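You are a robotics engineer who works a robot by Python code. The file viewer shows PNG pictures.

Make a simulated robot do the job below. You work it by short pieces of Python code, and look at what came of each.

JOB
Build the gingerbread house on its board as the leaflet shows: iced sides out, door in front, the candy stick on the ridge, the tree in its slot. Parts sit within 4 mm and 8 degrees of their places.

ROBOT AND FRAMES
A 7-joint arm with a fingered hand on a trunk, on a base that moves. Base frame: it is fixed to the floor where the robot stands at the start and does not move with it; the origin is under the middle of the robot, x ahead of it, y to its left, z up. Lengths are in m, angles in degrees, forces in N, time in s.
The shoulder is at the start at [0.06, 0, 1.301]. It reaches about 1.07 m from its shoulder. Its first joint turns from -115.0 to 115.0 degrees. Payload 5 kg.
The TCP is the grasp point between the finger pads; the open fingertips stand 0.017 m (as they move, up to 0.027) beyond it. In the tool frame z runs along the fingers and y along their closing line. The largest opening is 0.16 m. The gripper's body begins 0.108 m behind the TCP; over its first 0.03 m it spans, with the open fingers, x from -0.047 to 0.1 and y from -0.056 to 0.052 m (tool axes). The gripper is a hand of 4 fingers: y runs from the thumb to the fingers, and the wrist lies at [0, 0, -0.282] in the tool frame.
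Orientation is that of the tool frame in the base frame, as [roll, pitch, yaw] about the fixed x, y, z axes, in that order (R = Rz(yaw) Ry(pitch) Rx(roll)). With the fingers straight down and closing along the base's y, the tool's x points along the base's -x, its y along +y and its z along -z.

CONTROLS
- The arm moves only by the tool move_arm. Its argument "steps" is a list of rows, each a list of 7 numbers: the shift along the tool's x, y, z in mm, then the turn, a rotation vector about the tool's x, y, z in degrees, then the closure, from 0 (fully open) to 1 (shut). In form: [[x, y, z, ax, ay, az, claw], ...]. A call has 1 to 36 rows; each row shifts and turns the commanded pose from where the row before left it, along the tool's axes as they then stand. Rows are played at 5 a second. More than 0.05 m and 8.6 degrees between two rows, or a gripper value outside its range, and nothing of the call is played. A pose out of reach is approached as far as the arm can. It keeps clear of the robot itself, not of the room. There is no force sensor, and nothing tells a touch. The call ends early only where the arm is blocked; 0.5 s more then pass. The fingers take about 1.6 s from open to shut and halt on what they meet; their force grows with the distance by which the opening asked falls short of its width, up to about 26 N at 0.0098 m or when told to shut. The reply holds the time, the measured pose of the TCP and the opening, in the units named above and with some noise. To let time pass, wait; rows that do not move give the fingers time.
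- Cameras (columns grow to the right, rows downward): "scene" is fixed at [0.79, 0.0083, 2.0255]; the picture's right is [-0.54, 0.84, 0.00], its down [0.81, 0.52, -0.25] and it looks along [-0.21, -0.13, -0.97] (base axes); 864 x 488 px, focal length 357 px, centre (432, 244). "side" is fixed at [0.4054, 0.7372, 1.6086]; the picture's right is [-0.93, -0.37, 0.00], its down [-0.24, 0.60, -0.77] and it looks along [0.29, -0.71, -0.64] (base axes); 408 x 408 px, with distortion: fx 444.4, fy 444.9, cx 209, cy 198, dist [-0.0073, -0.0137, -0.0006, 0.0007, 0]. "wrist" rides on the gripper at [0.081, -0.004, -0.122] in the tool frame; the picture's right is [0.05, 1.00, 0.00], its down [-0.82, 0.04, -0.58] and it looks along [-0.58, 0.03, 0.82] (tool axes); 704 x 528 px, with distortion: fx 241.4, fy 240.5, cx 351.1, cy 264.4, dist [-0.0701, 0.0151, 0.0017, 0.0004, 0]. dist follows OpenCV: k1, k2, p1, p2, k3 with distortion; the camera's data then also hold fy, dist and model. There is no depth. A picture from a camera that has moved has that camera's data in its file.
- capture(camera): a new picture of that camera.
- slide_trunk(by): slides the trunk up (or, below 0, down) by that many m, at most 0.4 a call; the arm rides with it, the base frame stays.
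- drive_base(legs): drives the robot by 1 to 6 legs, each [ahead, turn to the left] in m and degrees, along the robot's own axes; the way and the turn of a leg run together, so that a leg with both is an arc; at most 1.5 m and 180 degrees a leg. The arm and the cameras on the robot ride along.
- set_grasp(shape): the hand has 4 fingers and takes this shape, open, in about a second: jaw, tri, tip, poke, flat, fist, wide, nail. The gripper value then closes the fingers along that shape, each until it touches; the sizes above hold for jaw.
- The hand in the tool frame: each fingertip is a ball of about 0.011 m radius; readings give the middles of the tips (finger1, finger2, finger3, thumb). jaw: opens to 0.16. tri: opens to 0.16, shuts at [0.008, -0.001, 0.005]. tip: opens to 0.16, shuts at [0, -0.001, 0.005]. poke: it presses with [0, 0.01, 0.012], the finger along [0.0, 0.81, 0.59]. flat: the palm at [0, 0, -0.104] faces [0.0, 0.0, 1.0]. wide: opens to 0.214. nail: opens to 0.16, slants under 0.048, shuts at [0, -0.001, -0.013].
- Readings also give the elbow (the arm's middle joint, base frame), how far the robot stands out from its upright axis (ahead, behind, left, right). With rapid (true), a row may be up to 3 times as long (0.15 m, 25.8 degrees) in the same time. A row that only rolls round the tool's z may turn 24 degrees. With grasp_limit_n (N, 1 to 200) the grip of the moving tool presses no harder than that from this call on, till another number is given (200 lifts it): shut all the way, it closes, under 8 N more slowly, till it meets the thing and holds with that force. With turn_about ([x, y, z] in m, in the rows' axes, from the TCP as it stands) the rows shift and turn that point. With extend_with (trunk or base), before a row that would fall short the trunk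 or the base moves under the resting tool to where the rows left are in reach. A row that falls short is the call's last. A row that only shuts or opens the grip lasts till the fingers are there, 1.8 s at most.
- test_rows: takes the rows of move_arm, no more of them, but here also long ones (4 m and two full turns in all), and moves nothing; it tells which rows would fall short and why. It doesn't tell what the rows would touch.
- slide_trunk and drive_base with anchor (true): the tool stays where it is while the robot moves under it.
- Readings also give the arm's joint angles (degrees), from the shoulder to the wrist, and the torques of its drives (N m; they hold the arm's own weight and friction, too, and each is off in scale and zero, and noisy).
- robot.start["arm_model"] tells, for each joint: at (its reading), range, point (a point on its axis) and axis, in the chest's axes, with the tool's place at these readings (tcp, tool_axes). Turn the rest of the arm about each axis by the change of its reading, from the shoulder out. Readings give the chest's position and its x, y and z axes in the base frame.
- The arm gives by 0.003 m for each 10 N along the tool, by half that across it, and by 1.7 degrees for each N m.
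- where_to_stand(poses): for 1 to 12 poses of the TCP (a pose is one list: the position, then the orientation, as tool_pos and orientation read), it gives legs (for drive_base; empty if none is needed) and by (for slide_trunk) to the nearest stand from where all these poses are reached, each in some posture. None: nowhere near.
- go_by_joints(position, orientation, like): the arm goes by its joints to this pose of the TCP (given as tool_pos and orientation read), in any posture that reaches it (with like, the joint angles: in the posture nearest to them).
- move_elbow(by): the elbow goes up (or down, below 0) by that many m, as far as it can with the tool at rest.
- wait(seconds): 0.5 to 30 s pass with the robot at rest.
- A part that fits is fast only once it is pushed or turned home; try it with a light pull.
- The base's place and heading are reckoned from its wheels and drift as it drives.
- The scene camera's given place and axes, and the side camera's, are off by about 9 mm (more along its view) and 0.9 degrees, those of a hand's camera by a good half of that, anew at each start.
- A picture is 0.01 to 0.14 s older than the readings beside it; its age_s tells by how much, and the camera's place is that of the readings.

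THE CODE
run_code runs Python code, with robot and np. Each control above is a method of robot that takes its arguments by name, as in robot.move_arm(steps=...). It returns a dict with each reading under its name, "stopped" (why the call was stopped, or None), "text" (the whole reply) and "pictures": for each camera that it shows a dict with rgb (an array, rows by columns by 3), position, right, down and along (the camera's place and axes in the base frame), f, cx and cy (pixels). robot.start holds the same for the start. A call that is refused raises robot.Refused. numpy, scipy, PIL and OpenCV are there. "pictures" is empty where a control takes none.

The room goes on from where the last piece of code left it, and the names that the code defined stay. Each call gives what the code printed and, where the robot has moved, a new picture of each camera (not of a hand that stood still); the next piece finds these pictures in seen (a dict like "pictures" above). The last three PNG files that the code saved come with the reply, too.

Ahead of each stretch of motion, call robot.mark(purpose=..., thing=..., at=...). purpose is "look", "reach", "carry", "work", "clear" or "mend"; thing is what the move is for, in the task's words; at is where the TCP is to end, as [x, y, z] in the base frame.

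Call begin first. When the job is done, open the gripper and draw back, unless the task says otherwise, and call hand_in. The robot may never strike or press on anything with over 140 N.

Request:
begin()

```text
The code runs in /workdir/runs/start0.
time_s: 0.0
tool_pos: [0.0904, -0.4705, 1.1087]
orientation: [180.0, 0.1, -180.0]
width: 0.1599
shape: jaw
fingertips: [[0.0296, 0.0894, 0.0071], [-0.0006, 0.0899, 0.0068], [-0.03, 0.0909, 0.007], [0.0004, -0.0917, 0.0043]]
joint angles: [52.1, 25.7, -40.2, 116.1, 8.7, 53.7, 150.1]
joint torques: [-0.54, -21.22, -4.64, -8.23, -0.03, 0.08, 0.08]
elbow: [0.1624, -0.1684, 1.6368]
trunk travel left (down, up): [-0.91, 0.08]
robot x, y, heading: [-0.0014, -0.0009, -0.1]
stands out: [0.302, 0.302, 0.345, 0.579]
chest position: [-0.0007, -0.0009, 1.3021]
chest axes: [[1.0, 0.0, 0.0], [0.0, 1.0, 0.0001], [0.0, -0.0001, 1.0]]
at 0 s; pictures: scene, wrist, side
```

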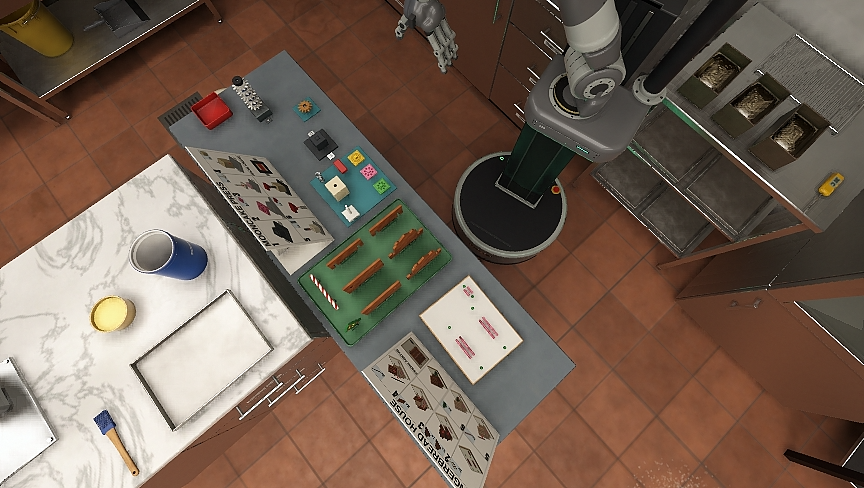

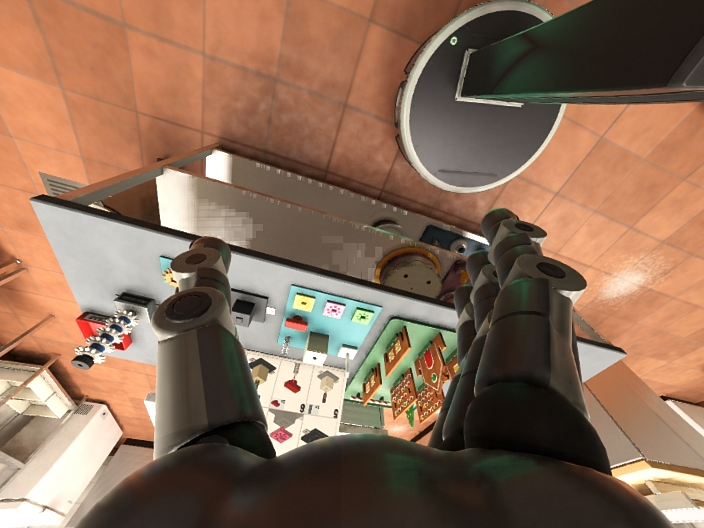

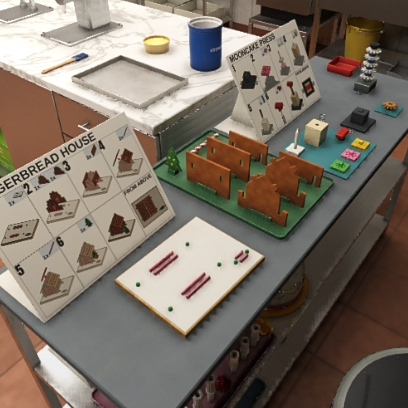

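```python
import cv2, os
from PIL import Image
print(os.getcwd())
for k,v in robot.start.items():
    if k!='pictures': print(k, v)
P0=robot.start['pictures']
for c,p in P0.items():
    print(c,{k:(v if k!='rgb' else v.shape) for k,v in p.items()})
def crop(p,box,s,name):
    im=Image.fromarray(p['rgb'] if isinstance(p,dict) else p).crop(box)
    im=im.resize((int(im.width*s),int(im.height*s)),Image.LANCZOS)
    im.save(name)
crop(P0['side'],(0,100,200,330),5,'a.png')
crop(P0['side'],(100,100,350,350),5,'b.png')
crop(P0['scene'],(280,180,540,488),4,'c.png')
```

```text
/workdir/runs/start0
stopped None
text time_s: 0.0
tool_pos: [0.0904, -0.4705, 1.1087]
orientation: [180.0, 0.1, -180.0]
width: 0.1599
shape: jaw
fingertips: [[0.0296, 0.0894, 0.0071], [-0.0006, 0.0899, 0.0068], [-0.03, 0.0909, 0.007], [0.0004, -0.0917, 0.0043]]
joint angles: [52.1, 25.7, -40.2, 116.1, 8.7, 53.7, 150.1]
joint torques: [-0.54, -21.22, -4.64, -8.23, -0.03, 0.08, 0.08]
elbow: [0.1624, -0.1684, 1.6368]
trunk travel left (down, up): [-0.91, 0.08]
robot x, y, heading: [-0.0014, -0.0009, -0.1]
stands out: [0.302, 0.302, 0.345, 0.579]
chest position: [-0.0007, -0.0009, 1.3021]
chest axes: [[1.0, 0.0, 0.0], [0.0, 1.0, 0.0001], [0.0, -0.0001, 1.0]]
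time_s 0.0
tool_pos [0.0904, -0.4705, 1.1087]
orientation [180.0, 0.1, -180.0]
width 0.1599
shape jaw
fingertips [[0.0296, 0.0894, 0.0071], [-0.0006, 0.0899, 0.0068], [-0.03, 0.0909, 0.007], [0.0004, -0.0917, 0.0043]]
joint angles [52.1, 25.7, -40.2, 116.1, 8.7, 53.7, 150.1]
joint torques [-0.54, -21.22, -4.64, -8.23, -0.03, 0.08, 0.08]
elbow [0.1624, -0.1684, 1.6368]
trunk travel left (down, up) [-0.91, 0.08]
robot x, y, heading [-0.0014, -0.0009, -0.1]
stands out [0.302, 0.302, 0.345, 0.579]
chest position [-0.0007, -0.0009, 1.3021]
chest axes [[1.0, 0.0, 0.0], [0.0, 1.0, 0.0001], [0.0, -0.0001, 1.0]]
arm_model {'at': [52.08, 25.7, -40.21, 116.1, 8.66, 53.73, 150.08], 'range': [[-112.0, 112.0], [-18.0, 155.0], [-147.0, 147.0], [2.0, 147.0], [-164.0, 164.0], [-164.0, 164.0], [-172.0, 172.0]], 'point': [[0.06, 0.0001, -0.0999], [0.06, 0.0001, 0.0001], [0.0909, -0.0396, 0.1047], [0.1596, -0.1693, 0.3356], [0.1431, -0.2851, 0.2746], [0.091, -0.4704, 0.0892], [0.091, -0.4704, 0.0192]], 'axis': [[0.0, -0.0001, -1.0], [0.7889, 0.6145, 0.0], [0.2664, -0.342, 0.9011], [0.96, 0.0102, -0.2799], [-0.1949, -0.6934, -0.6937], [0.7505, -0.432, -0.5], [0.0001, -0.0002, -1.0]], 'slides': [False, False, False, False, False, False, False], 'tcp': [0.091, -0.4705, -0.1926], 'tool_axes': [[-1.0, 0.0, -0.0001], [0.0, 1.0, -0.0002], [0.0001, -0.0002, -1.0]]}
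scene {'position': array([0.79  , 0.0083, 2.0255]), 'right': array([-0.5412,  0.8409,  0.    ]), 'down': array([ 0.8147,  0.5243, -0.2478]), 'along': array([-0.2084, -0.1341, -0.9688]), 'f': 357.2, 'cx': 432.0, 'cy': 244.0, 'age_s': 0.083, 'rgb': (488, 864, 3)}
wrist {'position': array([ 0.0101, -0.4751,  1.2317]), 'right': array([-5.250e-02,  9.987e-01, -9.000e-04]), 'down': array([0.8157, 0.0433, 0.5768]), 'along': array([ 0.5761,  0.0296, -0.8168]), 'f': 241.4, 'cx': 351.1, 'cy': 264.4, 'fy': 240.5, 'dist': array([-0.0701,  0.0151,  0.0017,  0.0004,  0.    ]), 'model': 'radial', 'age_s': 0.043, 'rgb': (528, 704, 3)}
side {'position': array([0.4054, 0.7372, 1.6086]), 'right': array([-0.9271, -0.3748,  0.    ]), 'down': array([-0.2409,  0.5959, -0.7661]), 'along': array([ 0.2872, -0.7102, -0.6427]), 'f': 444.4, 'cx': 209.0, 'cy': 198.0, 'fy': 444.9, 'dist': array([-0.0073, -0.0137, -0.0006,  0.0007,  0.    ]), 'model': 'radial', 'age_s': 0.083, 'rgb': (408, 408, 3)}
at 0 s; pictures: a.png, b.png, c.png
```

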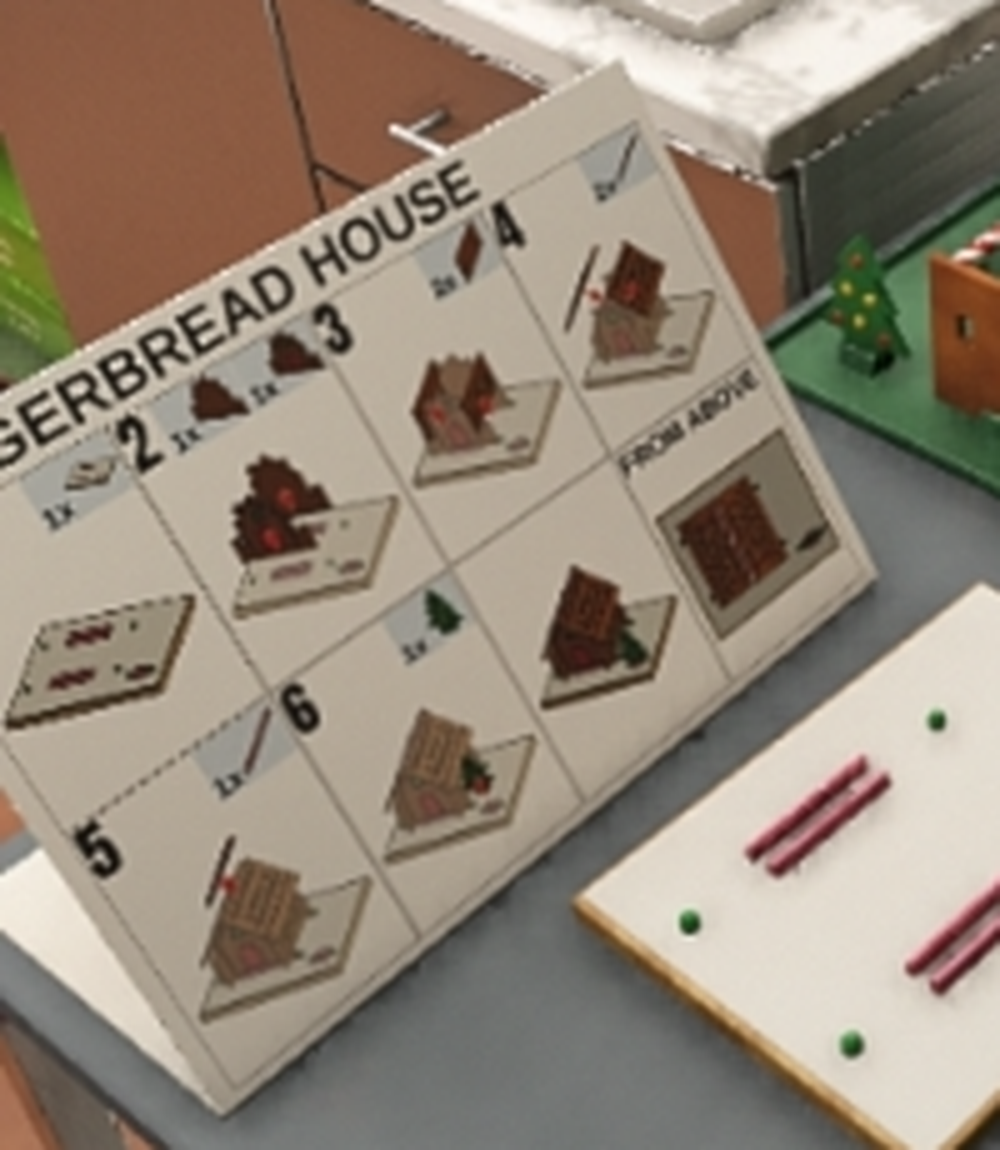

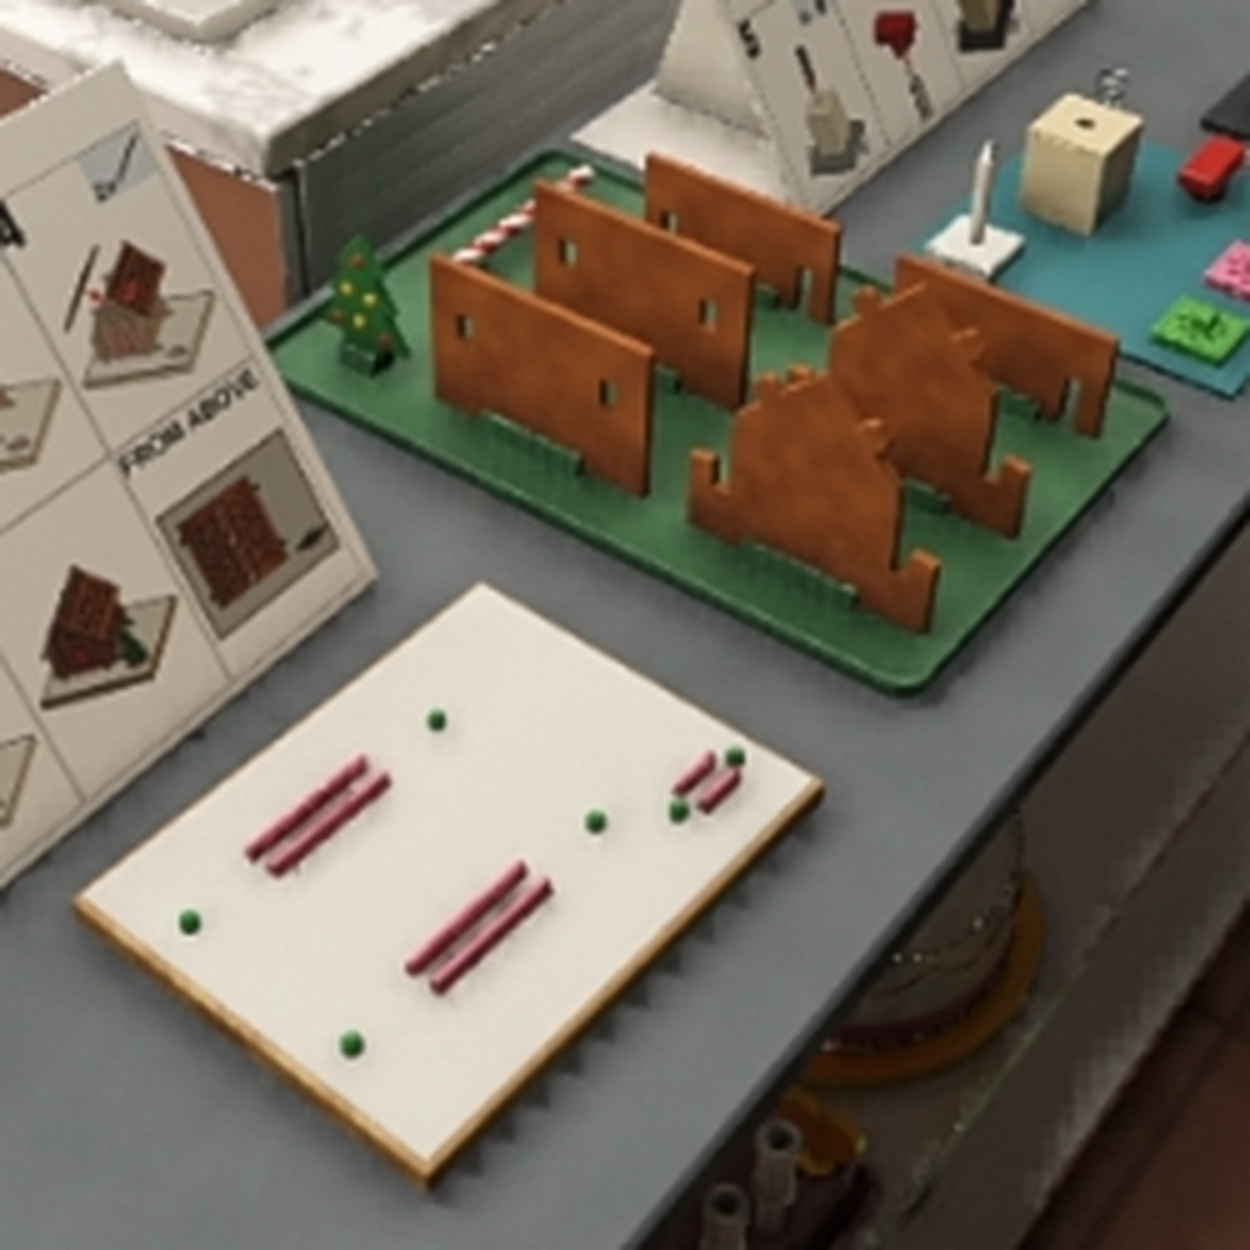

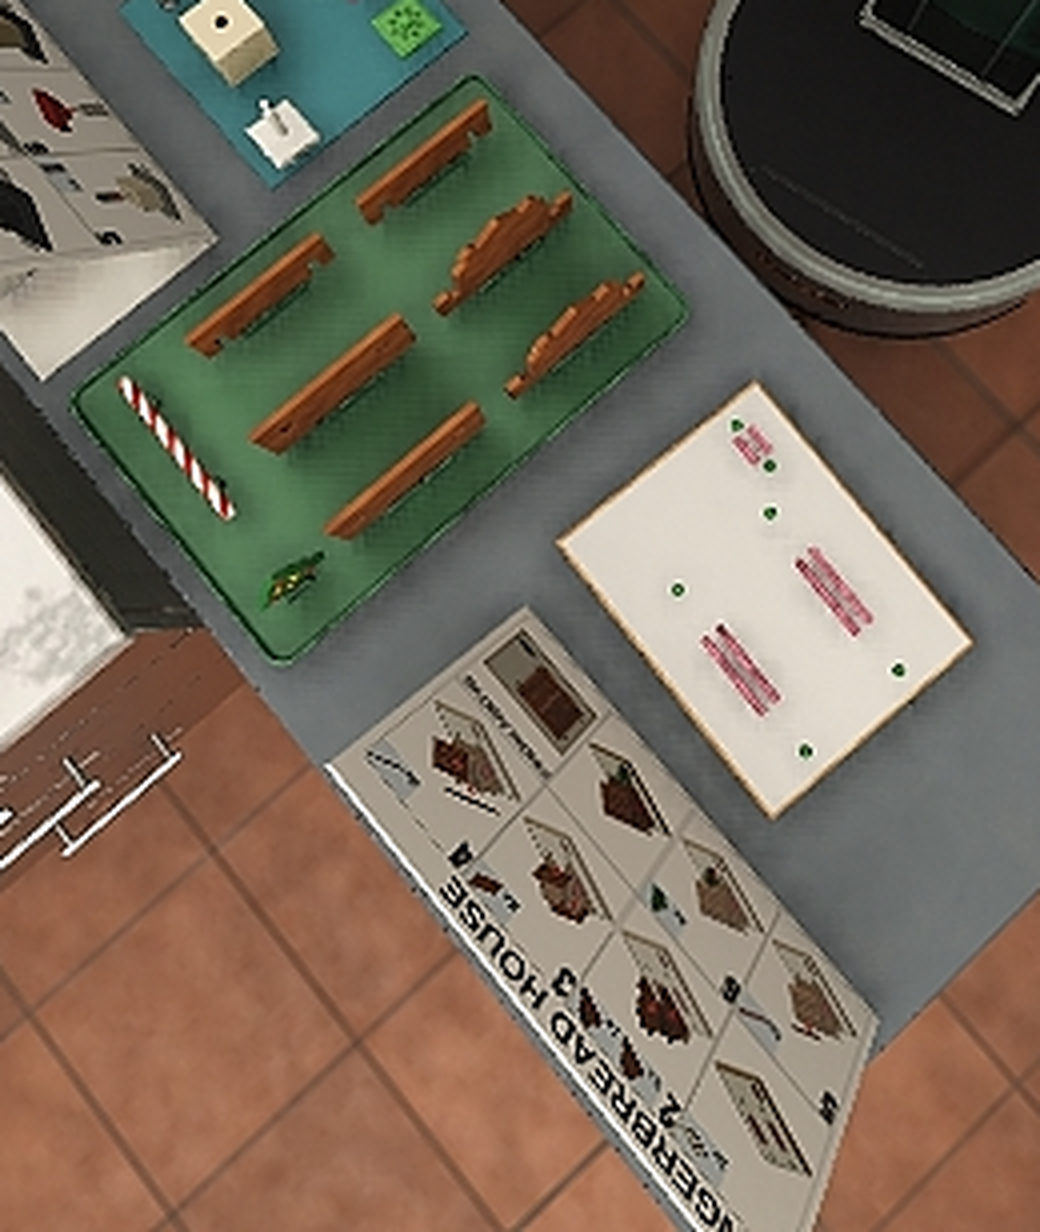

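```python
def avgcap(cam,n=8):
    ims=[];p=None
    for i in range(n):
        r=robot.capture(camera=cam)
        p=r['pictures'][cam]; ims.append(p['rgb'].astype(float))
    q=dict(p); q['rgb']=np.clip(np.mean(ims,0)+.5,0,255).astype(np.uint8); q['std']=np.std(ims,0).mean()
    return q
S0=avgcap('scene');D0=avgcap('side');W0=avgcap('wrist')
print(S0['std'],D0['std'],W0['std'])
r=robot.capture(camera='side'); print(r['text'])
crop(W0,(340,300,480,440),8,'a.png')
crop(D0,(0,100,190,330),6,'b.png')
crop(D0,(150,115,340,245),7,'c.png')
```

```text
0.6855340881008913 0.6861669460359849 8.229638253043191
taken
at 0 s; pictures: a.png, b.png, c.png
```

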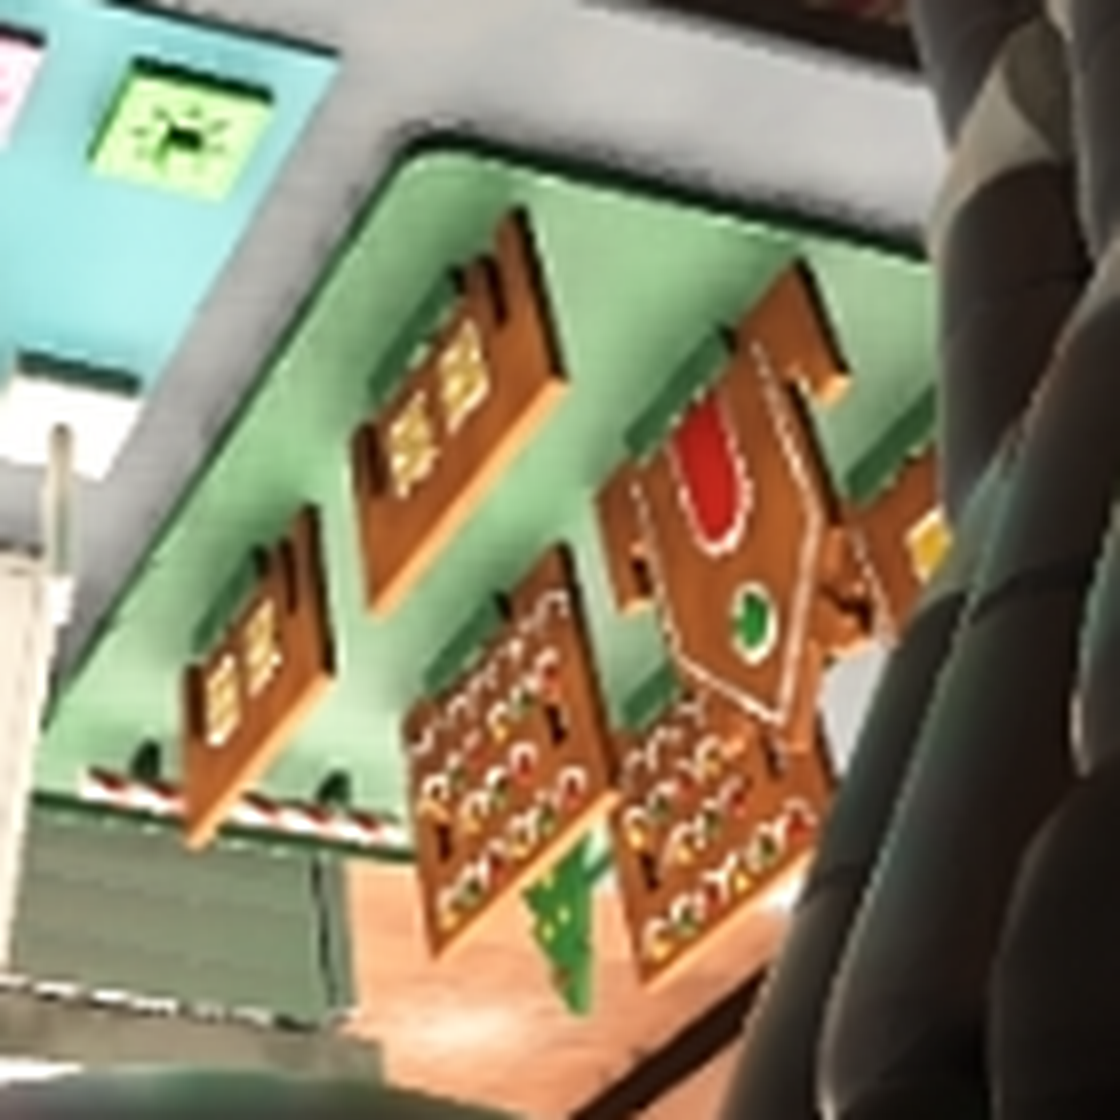

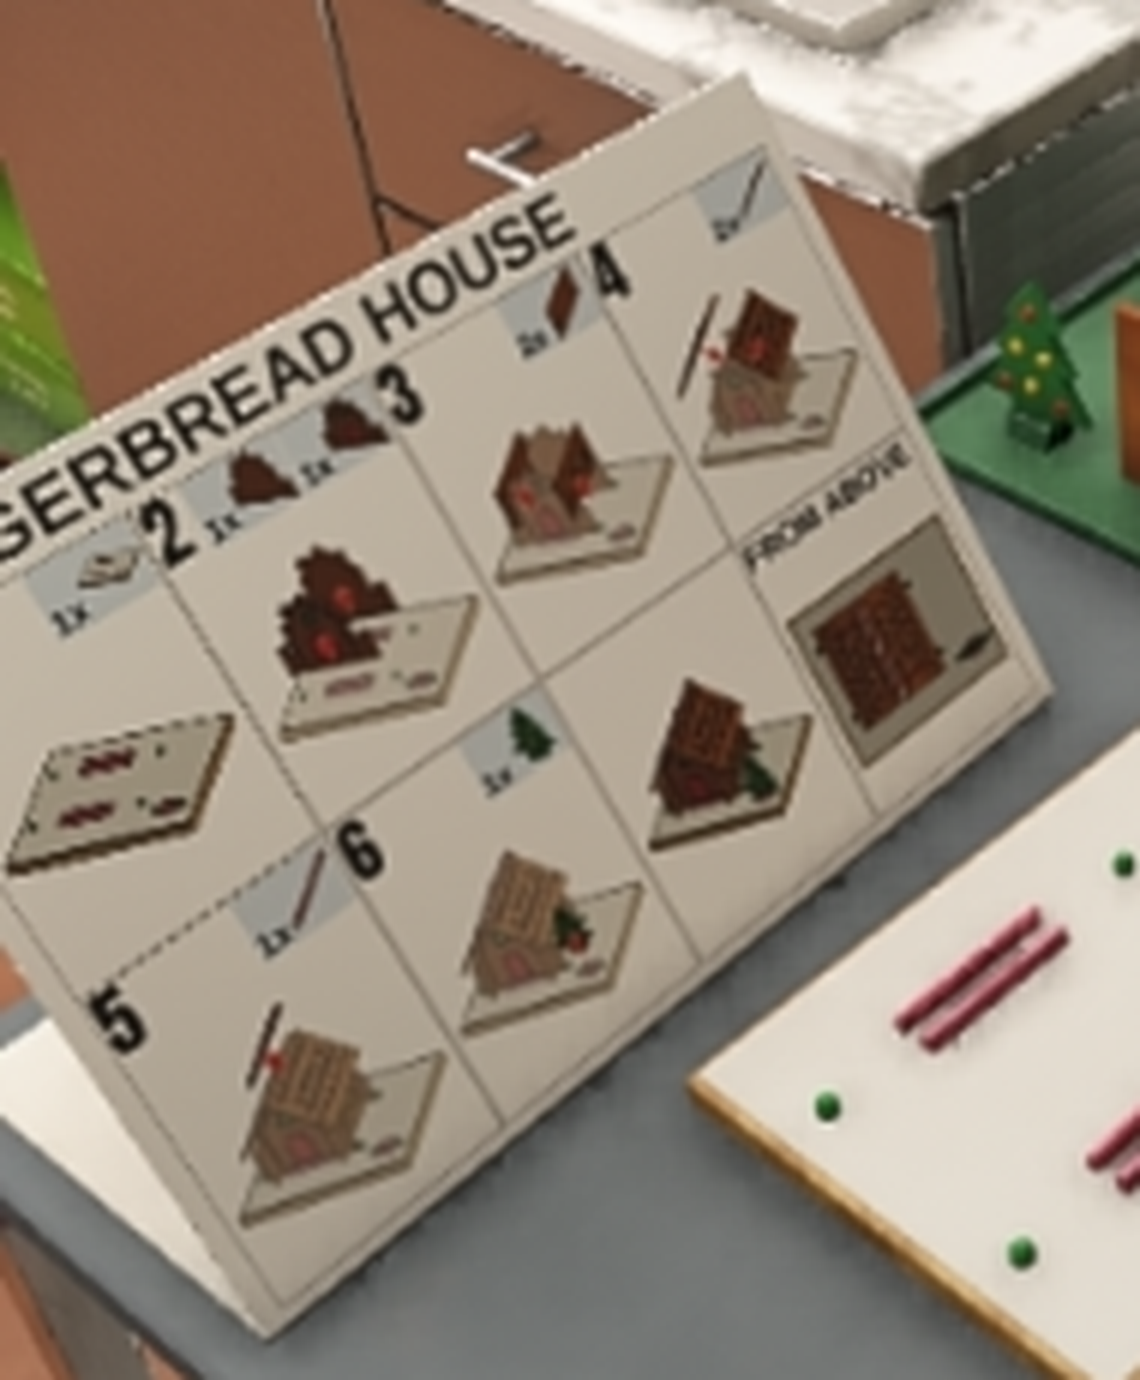

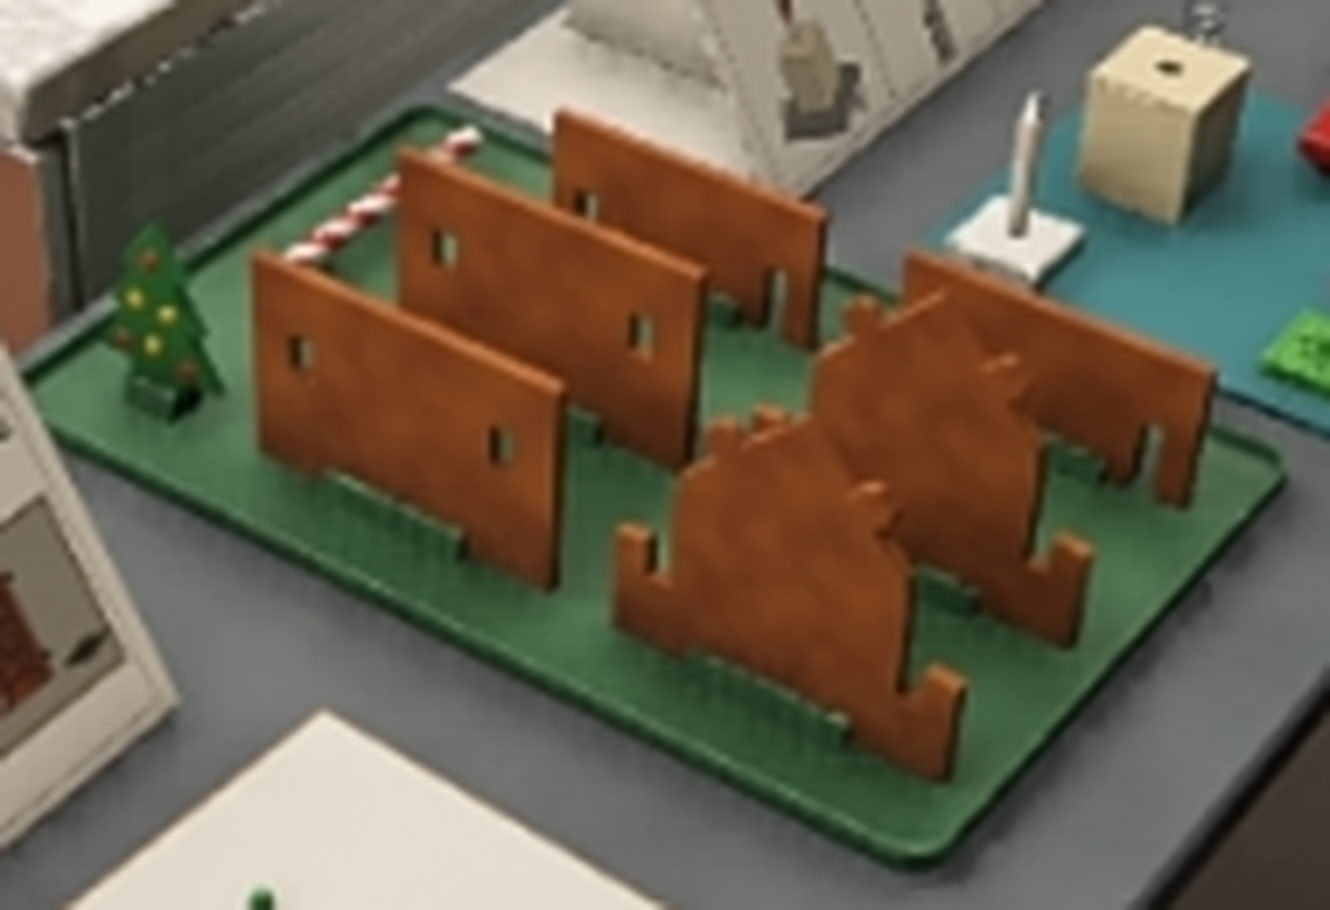

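```python
from scipy.spatial.transform import Rotation as Rot
from scipy.optimize import least_squares
np.set_printoptions(precision=4,suppress=True,linewidth=150)
def camR(p):
    R=np.array([p['right'],p['down'],p['along']],float)
    u,s,vt=np.linalg.svd(R); return u@vt
def camK(p): return np.array([[p['f'],0,p['cx']],[0,p.get('fy',p['f']),p['cy']],[0,0,1.]])
def camD(p): return np.array(p.get('dist',np.zeros(5)),float)
def proj(p,X):
    X=np.atleast_2d(np.array(X,float)); c=(X-p['position'])@camR(p).T
    x=c[:,0]/c[:,2];y=c[:,1]/c[:,2];k1,k2,p1,p2,k3=camD(p);r2=x*x+y*y
    g=1+k1*r2+k2*r2**2+k3*r2**3
    xd=x*g+2*p1*x*y+p2*(r2+2*x*x); yd=y*g+p1*(r2+2*y*y)+2*p2*x*y
    return np.stack([p['f']*xd+p['cx'],p.get('fy',p['f'])*yd+p['cy']],1)
def ray(p,uv):
    uv=np.atleast_2d(np.array(uv,float))
    n=cv2.undistortPointsIter(uv.reshape(-1,1,2),camK(p),camD(p),None,None,(3,50,1e-9)).reshape(-1,2)
    d=np.c_[n,np.ones(len(n))]@camR(p); return d/np.linalg.norm(d,axis=1)[:,None]
def onz(p,uv,z):
    d=ray(p,uv); t=(z-p['position'][2])/d[:,2]; return p['position']+d*t[:,None]
def onplane(p,uv,P,n):
    d=ray(p,uv); t=((np.array(P)-p['position'])@n)/(d@n); return p['position']+d*t[:,None]
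def tri(obs):
    A=np.zeros((3,3));b=np.zeros(3)
    for p,uv in obs:
        d=ray(p,uv)[0];M=np.eye(3)-np.outer(d,d);A+=M;b+=M@p['position']
    X=np.linalg.solve(A,b)
    return X,[np.round(proj(p,X)[0]-uv,1) for p,uv in obs]
def c2(x0,y0,s): return lambda x,y: np.array([x0+x/s-.5,y0+y/s-.5])
sd=c2(100,100,5); sc=c2(280,180,4); sd7=c2(150,115,7); w8=c2(340,300,8)
pts={'b_farL':(sd(76,903),sc(773,819)),'b_farR':(sd(481,583),sc(557,544)),'b_nearR':(sd(823,782),sc(757,381)),'b_nearL':(sd(428,1168),sc(973,644)),
'g_farL':(sd(189,922),sc(806,751)),'g_farR':(sd(437,719),sc(678,590)),'g_nearR':(sd(596,822),sc(770,513)),'g_nearL':(sd(351,1044),sc(898,670)),
't1':(sd(678,811),sc(770,466)),'t2':(sd(734,756),sc(737,426)),
'roofA_far':(sd7(255,253),sc(329,531)),'roofA_near':(sd7(563,388),sc(477,407)),
'roofB_far':(sd7(401,153),sc(251,436)),'roofB_near':(sd7(704,272),sc(401,317)),
'wallF_far':(sd7(558,111),sc(189,340)),'wallF_near':(sd7(826,212),sc(320,236)),
'wallN_far':(sd7(909,254),sc(358,203)),'wallN_near':(sd7(1212,372),sc(485,102)),
'leafBR':(sd(376,577),sc(526,606)),'stickR':(sd7(475,135),sc(123,380))}
for k,(a,b) in pts.items():
    print(k,*tri([(D0,a),(S0,b)]))
crop(S0,(290,190,460,355),7,'a.png')
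crop(S0,(410,265,535,395),8,'b.png')
```

```text
b_farL [0.8509 0.2027 0.8062] [array([ 2.1, -0.1]), array([0. , 1.6])]
b_farR [ 0.763  -0.062   0.8121] [array([ 1.3, -0.1]), array([-0.1,  1.1])]
b_nearR [0.5545 0.0063 0.811 ] [array([ 1. , -0.1]), array([-0.1,  0.7])]
b_nearL [0.6445 0.2699 0.8067] [array([ 1.4, -0.1]), array([-0. ,  0.9])]
g_farL [0.7929 0.1975 0.8138] [array([ 2.4, -0.2]), array([0. , 1.8])]
g_farR [0.7408 0.0428 0.8175] [array([ 1.6, -0.1]), array([-0.1,  1.2])]
g_nearR [0.6453 0.0739 0.8145] [array([ 1.4, -0.2]), array([-0.1,  1. ])]
g_nearL [0.6977 0.2284 0.8111] [array([ 2.1, -0.2]), array([-0. ,  1.5])]
t1 [0.6117 0.0534 0.8151] [array([ 1.3, -0.2]), array([-0.1,  0.9])]
t2 [0.598  0.0122 0.8177] [array([ 1.1, -0.1]), array([-0.1,  0.8])]
roofA_far [ 0.8532 -0.2091  0.9062] [array([ 1.6, -0.1]), array([-0.2,  1.5])]
roofA_near [ 0.7095 -0.1684  0.9063] [array([ 0.7, -0.1]), array([-0.1,  0.6])]
roofB_far [ 0.8274 -0.3032  0.9048] [array([ 1.8, -0.2]), array([-0.3,  1.7])]
roofB_near [ 0.6829 -0.2594  0.9086] [array([ 0.7, -0.1]), array([-0.1,  0.6])]
wallF_far [ 0.7919 -0.3998  0.879 ] [array([ 1.5, -0.2]), array([-0.3,  1.5])]
wallF_near [ 0.66   -0.3621  0.8803] [array([ 0.7, -0.1]), array([-0.1,  0.6])]
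wallN_far [ 0.6198 -0.3534  0.8748] [array([ 1. , -0.2]), array([-0.2,  0.9])]
wallN_near [ 0.4865 -0.3144  0.8761] [array([ 0.6, -0.1]), array([-0.1,  0.5])]
leafBR [ 0.8205 -0.0556  0.8024] [array([ 1.9, -0.1]), array([-0.1,  1.6])]
stickR [ 0.849  -0.4448  0.8272] [array([ 1.3, -0.2]), array([-0.2,  1.2])]
at 0 s; pictures: a.png, b.png
```

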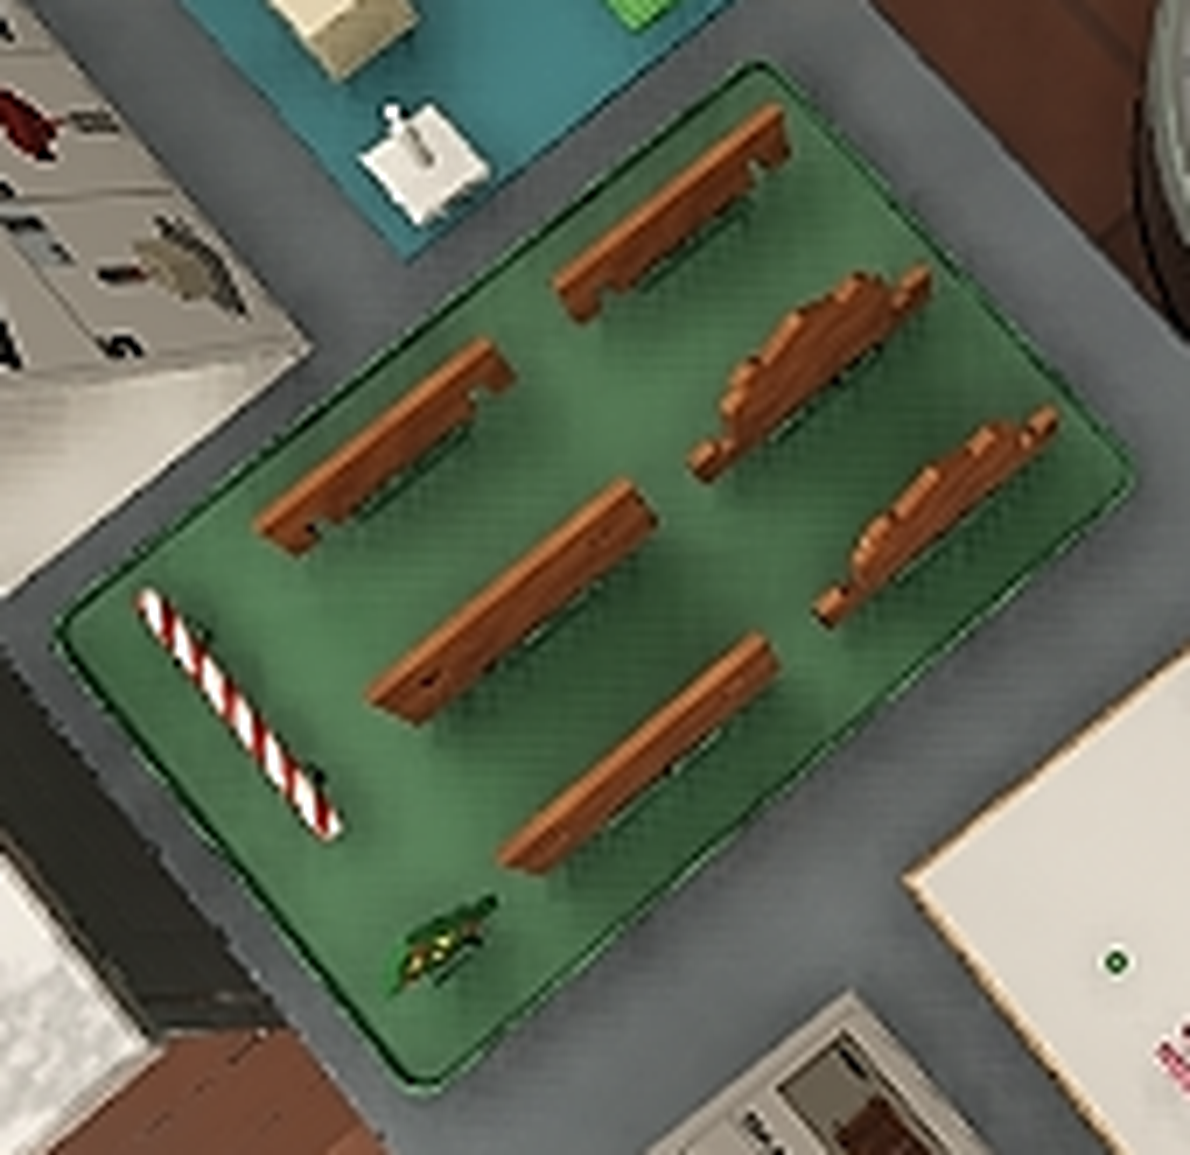

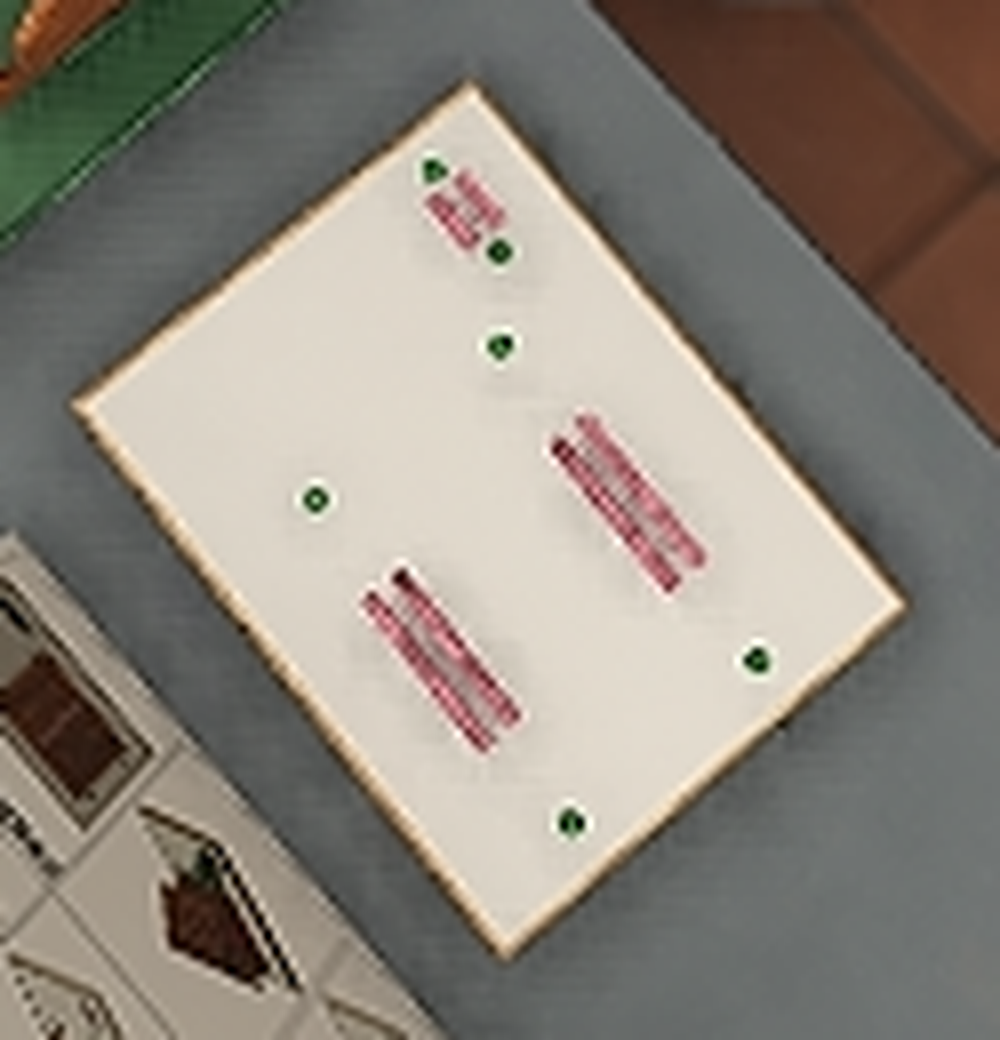

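```python
def rectify(p,O,U,V,ur,vr,s=5000,grid=0.01):
    us=np.arange(ur[0],ur[1],1/s); vs=np.arange(vr[1],vr[0],-1/s)
    uu,vv=np.meshgrid(us,vs); X=np.array(O)+uu.reshape(-1,1)*np.array(U)+vv.reshape(-1,1)*np.array(V)
    m=proj(p,X).reshape(len(vs),len(us),2).astype(np.float32)
    im=cv2.remap(p['rgb'],m[...,0],m[...,1],cv2.INTER_CUBIC)
    if grid:
        ov=im.copy()
        for g in np.arange(np.ceil(ur[0]/grid-1e-6),ur[1]/grid):
            x=int(round((g*grid-ur[0])*s)); cv2.line(ov,(x,0),(x,im.shape[0]),(0,255,255) if g%5 else (255,255,0),1)
        for g in np.arange(np.ceil(vr[0]/grid-1e-6),vr[1]/grid):
            y=int(round((vr[1]-g*grid)*s)); cv2.line(ov,(0,y),(im.shape[1],y),(0,255,255) if g%5 else (255,255,0),1)
        im=cv2.addWeighted(ov,.35,im,.65,0)
        for g in np.arange(np.ceil(ur[0]/grid-1e-6),ur[1]/grid):
            if g%2==0: cv2.putText(im,'%d'%round(g*grid*1000),(int((g*grid-ur[0])*s)+2,12),0,.4,(255,255,255),1)
        for g in np.arange(np.ceil(vr[0]/grid-1e-6),vr[1]/grid):
            if g%2==0: cv2.putText(im,'%d'%round(g*grid*1000),(2,int((vr[1]-g*grid)*s)-2),0,.4,(255,255,255),1)
    return im
def save(im,n): Image.fromarray(im).save(n)
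s7=c2(290,190,7)
for k,(a,b) in {'gB_far':(sd7(630,530),s7(825,608)),'gB_near':(sd7(955,678),s7(1047,414)),'gB_peak':(sd7(812,415),s7(932,472)),
 'gD_near':(sd7(1080,545),s7(920,272)),'gD_peak':(sd7(945,293),s7(795,317))}.items(): print(k,*tri([(D0,a),(S0,b)]))
a=np.radians(-15.8); U=np.array([np.cos(a),np.sin(a),0]); N=np.array([-U[1],U[0],0]); Z=np.array([0,0,1.])
gB=tri([(D0,sd7(812,415)),(S0,s7(932,472))])[0]; gB[2]=0.808
rA=np.array([0.7813,-0.1888,0.808])
save(np.vstack([rectify(D0,gB+N*.003,U,Z,(-.1,.1),(-.015,.135)),rectify(D0,rA+N*.003,U,Z,(-.1,.1),(-.015,.115))]),'a.png')
wF=np.array([0.726,-0.381,0.808]);wN=np.array([0.553,-0.334,0.808])
save(np.vstack([rectify(D0,wF+N*.003,U,Z,(-.1,.1),(-.015,.1)),rectify(D0,wN+N*.003,U,Z,(-.1,.1),(-.015,.1))]),'b.png')
```

```text
gB_far [ 0.6772 -0.1619  0.8517] [array([ 0.9, -0.1]), array([-0.1,  0.8])]
gB_near [ 0.5398 -0.1247  0.8517] [array([ 0.6, -0.1]), array([-0.1,  0.5])]
gB_peak [ 0.6078 -0.1437  0.9391] [array([ 0.4, -0.1]), array([-0.1,  0.3])]
gD_near [ 0.514  -0.2149  0.8541] [array([ 0.7, -0.1]), array([-0.1,  0.6])]
gD_peak [ 0.5822 -0.2343  0.9406] [array([ 0.6, -0.1]), array([-0.1,  0.5])]
at 0 s; pictures: a.png, b.png
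```

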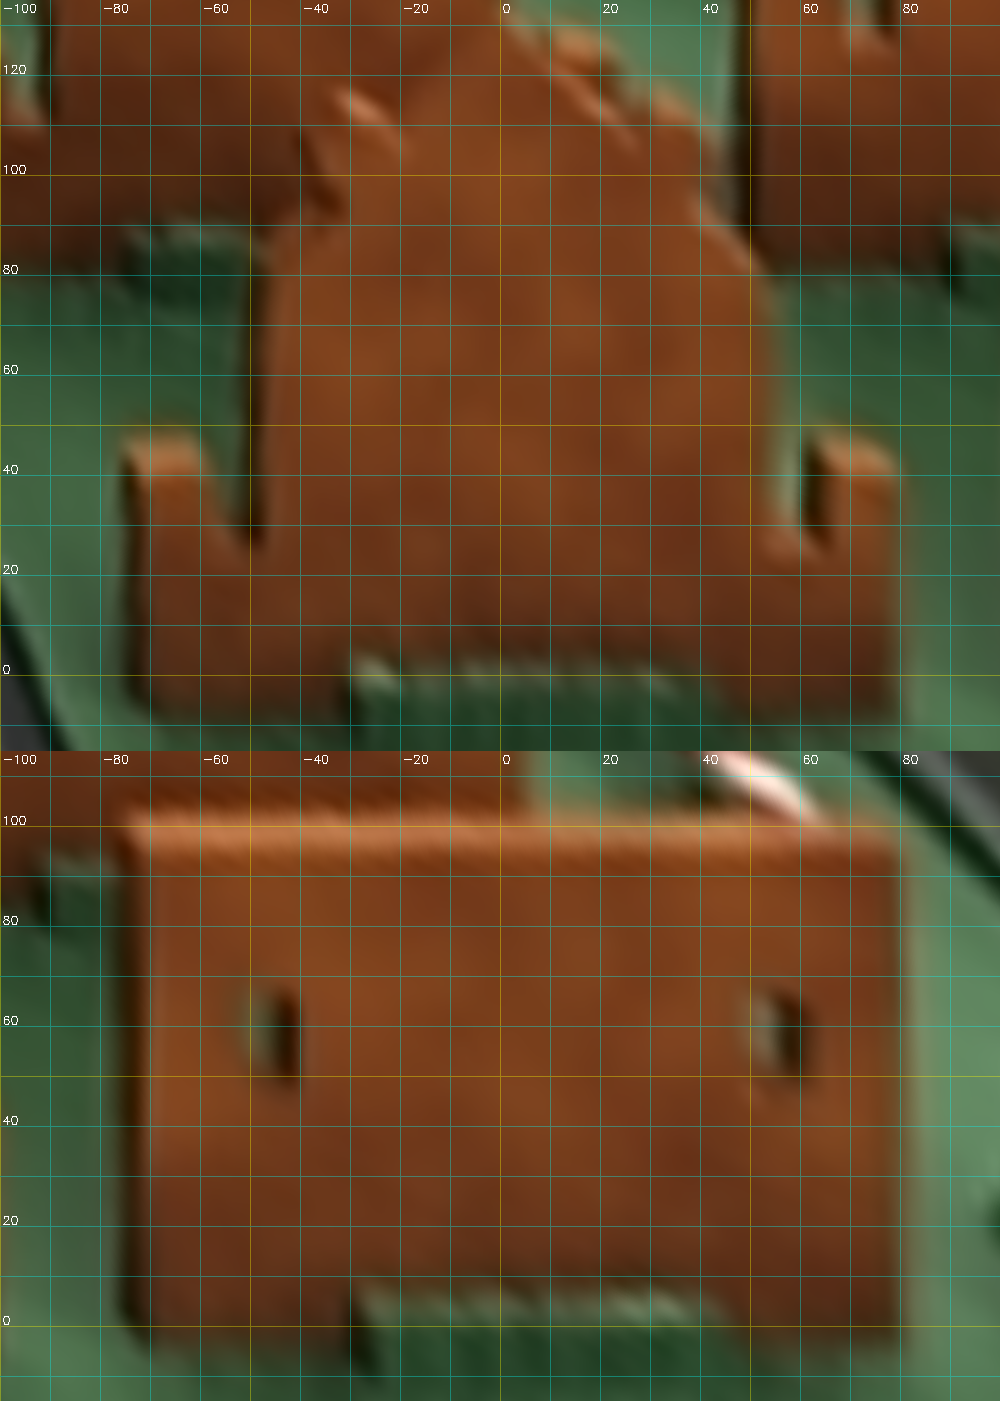

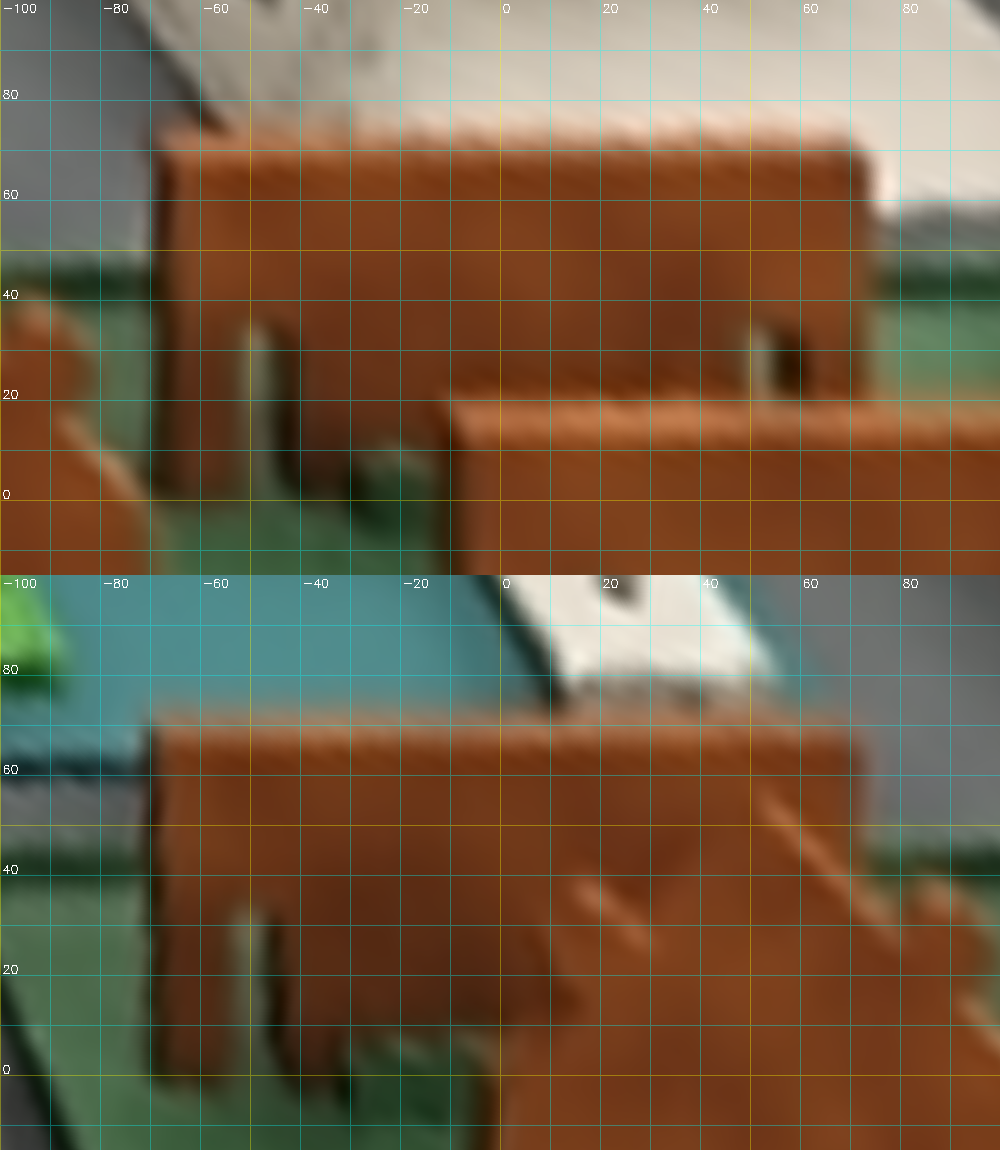

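```python
for n,uv in {'nearR':(284,50),'nearL':(576,366),'farL':(499,441),'farR':(168,128),'far mid':(345,352)}.items(): print(n,onz(S0,uv,0.80))
print('leaf top R',tri([(D0,(123.5,111.5)),(S0,sc(329,767))]))
print('leaf bot L',tri([(D0,(44.5,322.5)),(S0,sc(878,1018))]))
print('moon top L',tri([(D0,(226,56)),(S0,(186,147))]))
print('moon bot L',tri([(D0,(264,141)),(S0,(334,240))]))
print('tree top',tri([(D0,sd7(155,222)),(S0,s7(405,945))]))
AM=robot.start['arm_model']
ax=np.array(AM['axis']);ax/=np.linalg.norm(ax,axis=1)[:,None];pt=np.array(AM['point']);q0=np.array(AM['at']);rg=np.array(AM['range'])
def fk(q,full=False):
    R=np.eye(3);t=np.zeros(3);P=[]
    for i in range(7):
        P.append(R@pt[i]+t)
        Ri=Rot.from_rotvec(ax[i]*np.radians(q[i]-q0[i])).as_matrix()
        t=t+R@(pt[i]-Ri@pt[i]);R=R@Ri
    T=R@np.array(AM['tcp'])+t; RT=R@np.array(AM['tool_axes']).T
    return (T,RT,np.array(P)) if full else (T,RT)
for q in ([0,45,0,70,0,65,0],[0,45,0,70,0,65,90],[20,45,0,70,0,65,0]):
    T,RT,P=fk(q,True);print(q,T,'x',RT[:,0],'z',RT[:,2],P[3],P[5])
crop(S0,(380,0,480,90),10,'a.png')
crop(W0,(0,150,704,528),2,'b.png')
```

```text
nearR [[ 0.1633 -1.1188  0.8   ]]
nearL [[0.6175 0.455  0.8   ]]
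farL [[0.9445 0.355  0.8   ]]
farR [[ 0.6893 -1.269   0.8   ]]
far mid [[ 0.9893 -0.2035  0.8   ]]
leaf top R (array([ 0.9642, -0.0919,  1.0666]), [array([1.6, 0. ]), array([-0.1,  1.7])])
leaf bot L (array([0.9337, 0.3511, 0.7948]), [array([ 3.5, -0.2]), array([0.3, 2.5])])
moon top L (array([ 0.8324, -0.7964,  1.0389]), [array([ 33.4, -21.5]), array([ 9.1, 48.6])])
moon bot L (array([ 0.7003, -0.4529,  0.8285]), [array([-1.4,  0.2]), array([ 0.3, -1.3])])
tree top (array([ 0.9075, -0.2269,  0.8967]), [array([ 1.4, -0.1]), array([-0.2,  1.3])])
[0, 45, 0, 70, 0, 65, 0] [ 0.7858  0.0705 -0.1524] x [0.4183 0.8555 0.3051] z [ 0.1825  0.2499 -0.9509] [0.3614 0.0001 0.2457] [0.7344 0.     0.1155]
[0, 45, 0, 70, 0, 65, 90] [ 0.7859  0.0705 -0.1524] x [ 0.8898 -0.4534  0.0516] z [ 0.1825  0.2499 -0.9509] [0.3614 0.0001 0.2457] [0.7344 0.     0.1155]
[20, 45, 0, 70, 0, 65, 0] [ 0.7661 -0.182  -0.1524] x [0.6856 0.6609 0.3052] z [ 0.257   0.1724 -0.9509] [ 0.3432 -0.103   0.2457] [ 0.6937 -0.2306  0.1156]
at 0 s; pictures: a.png, b.png
```

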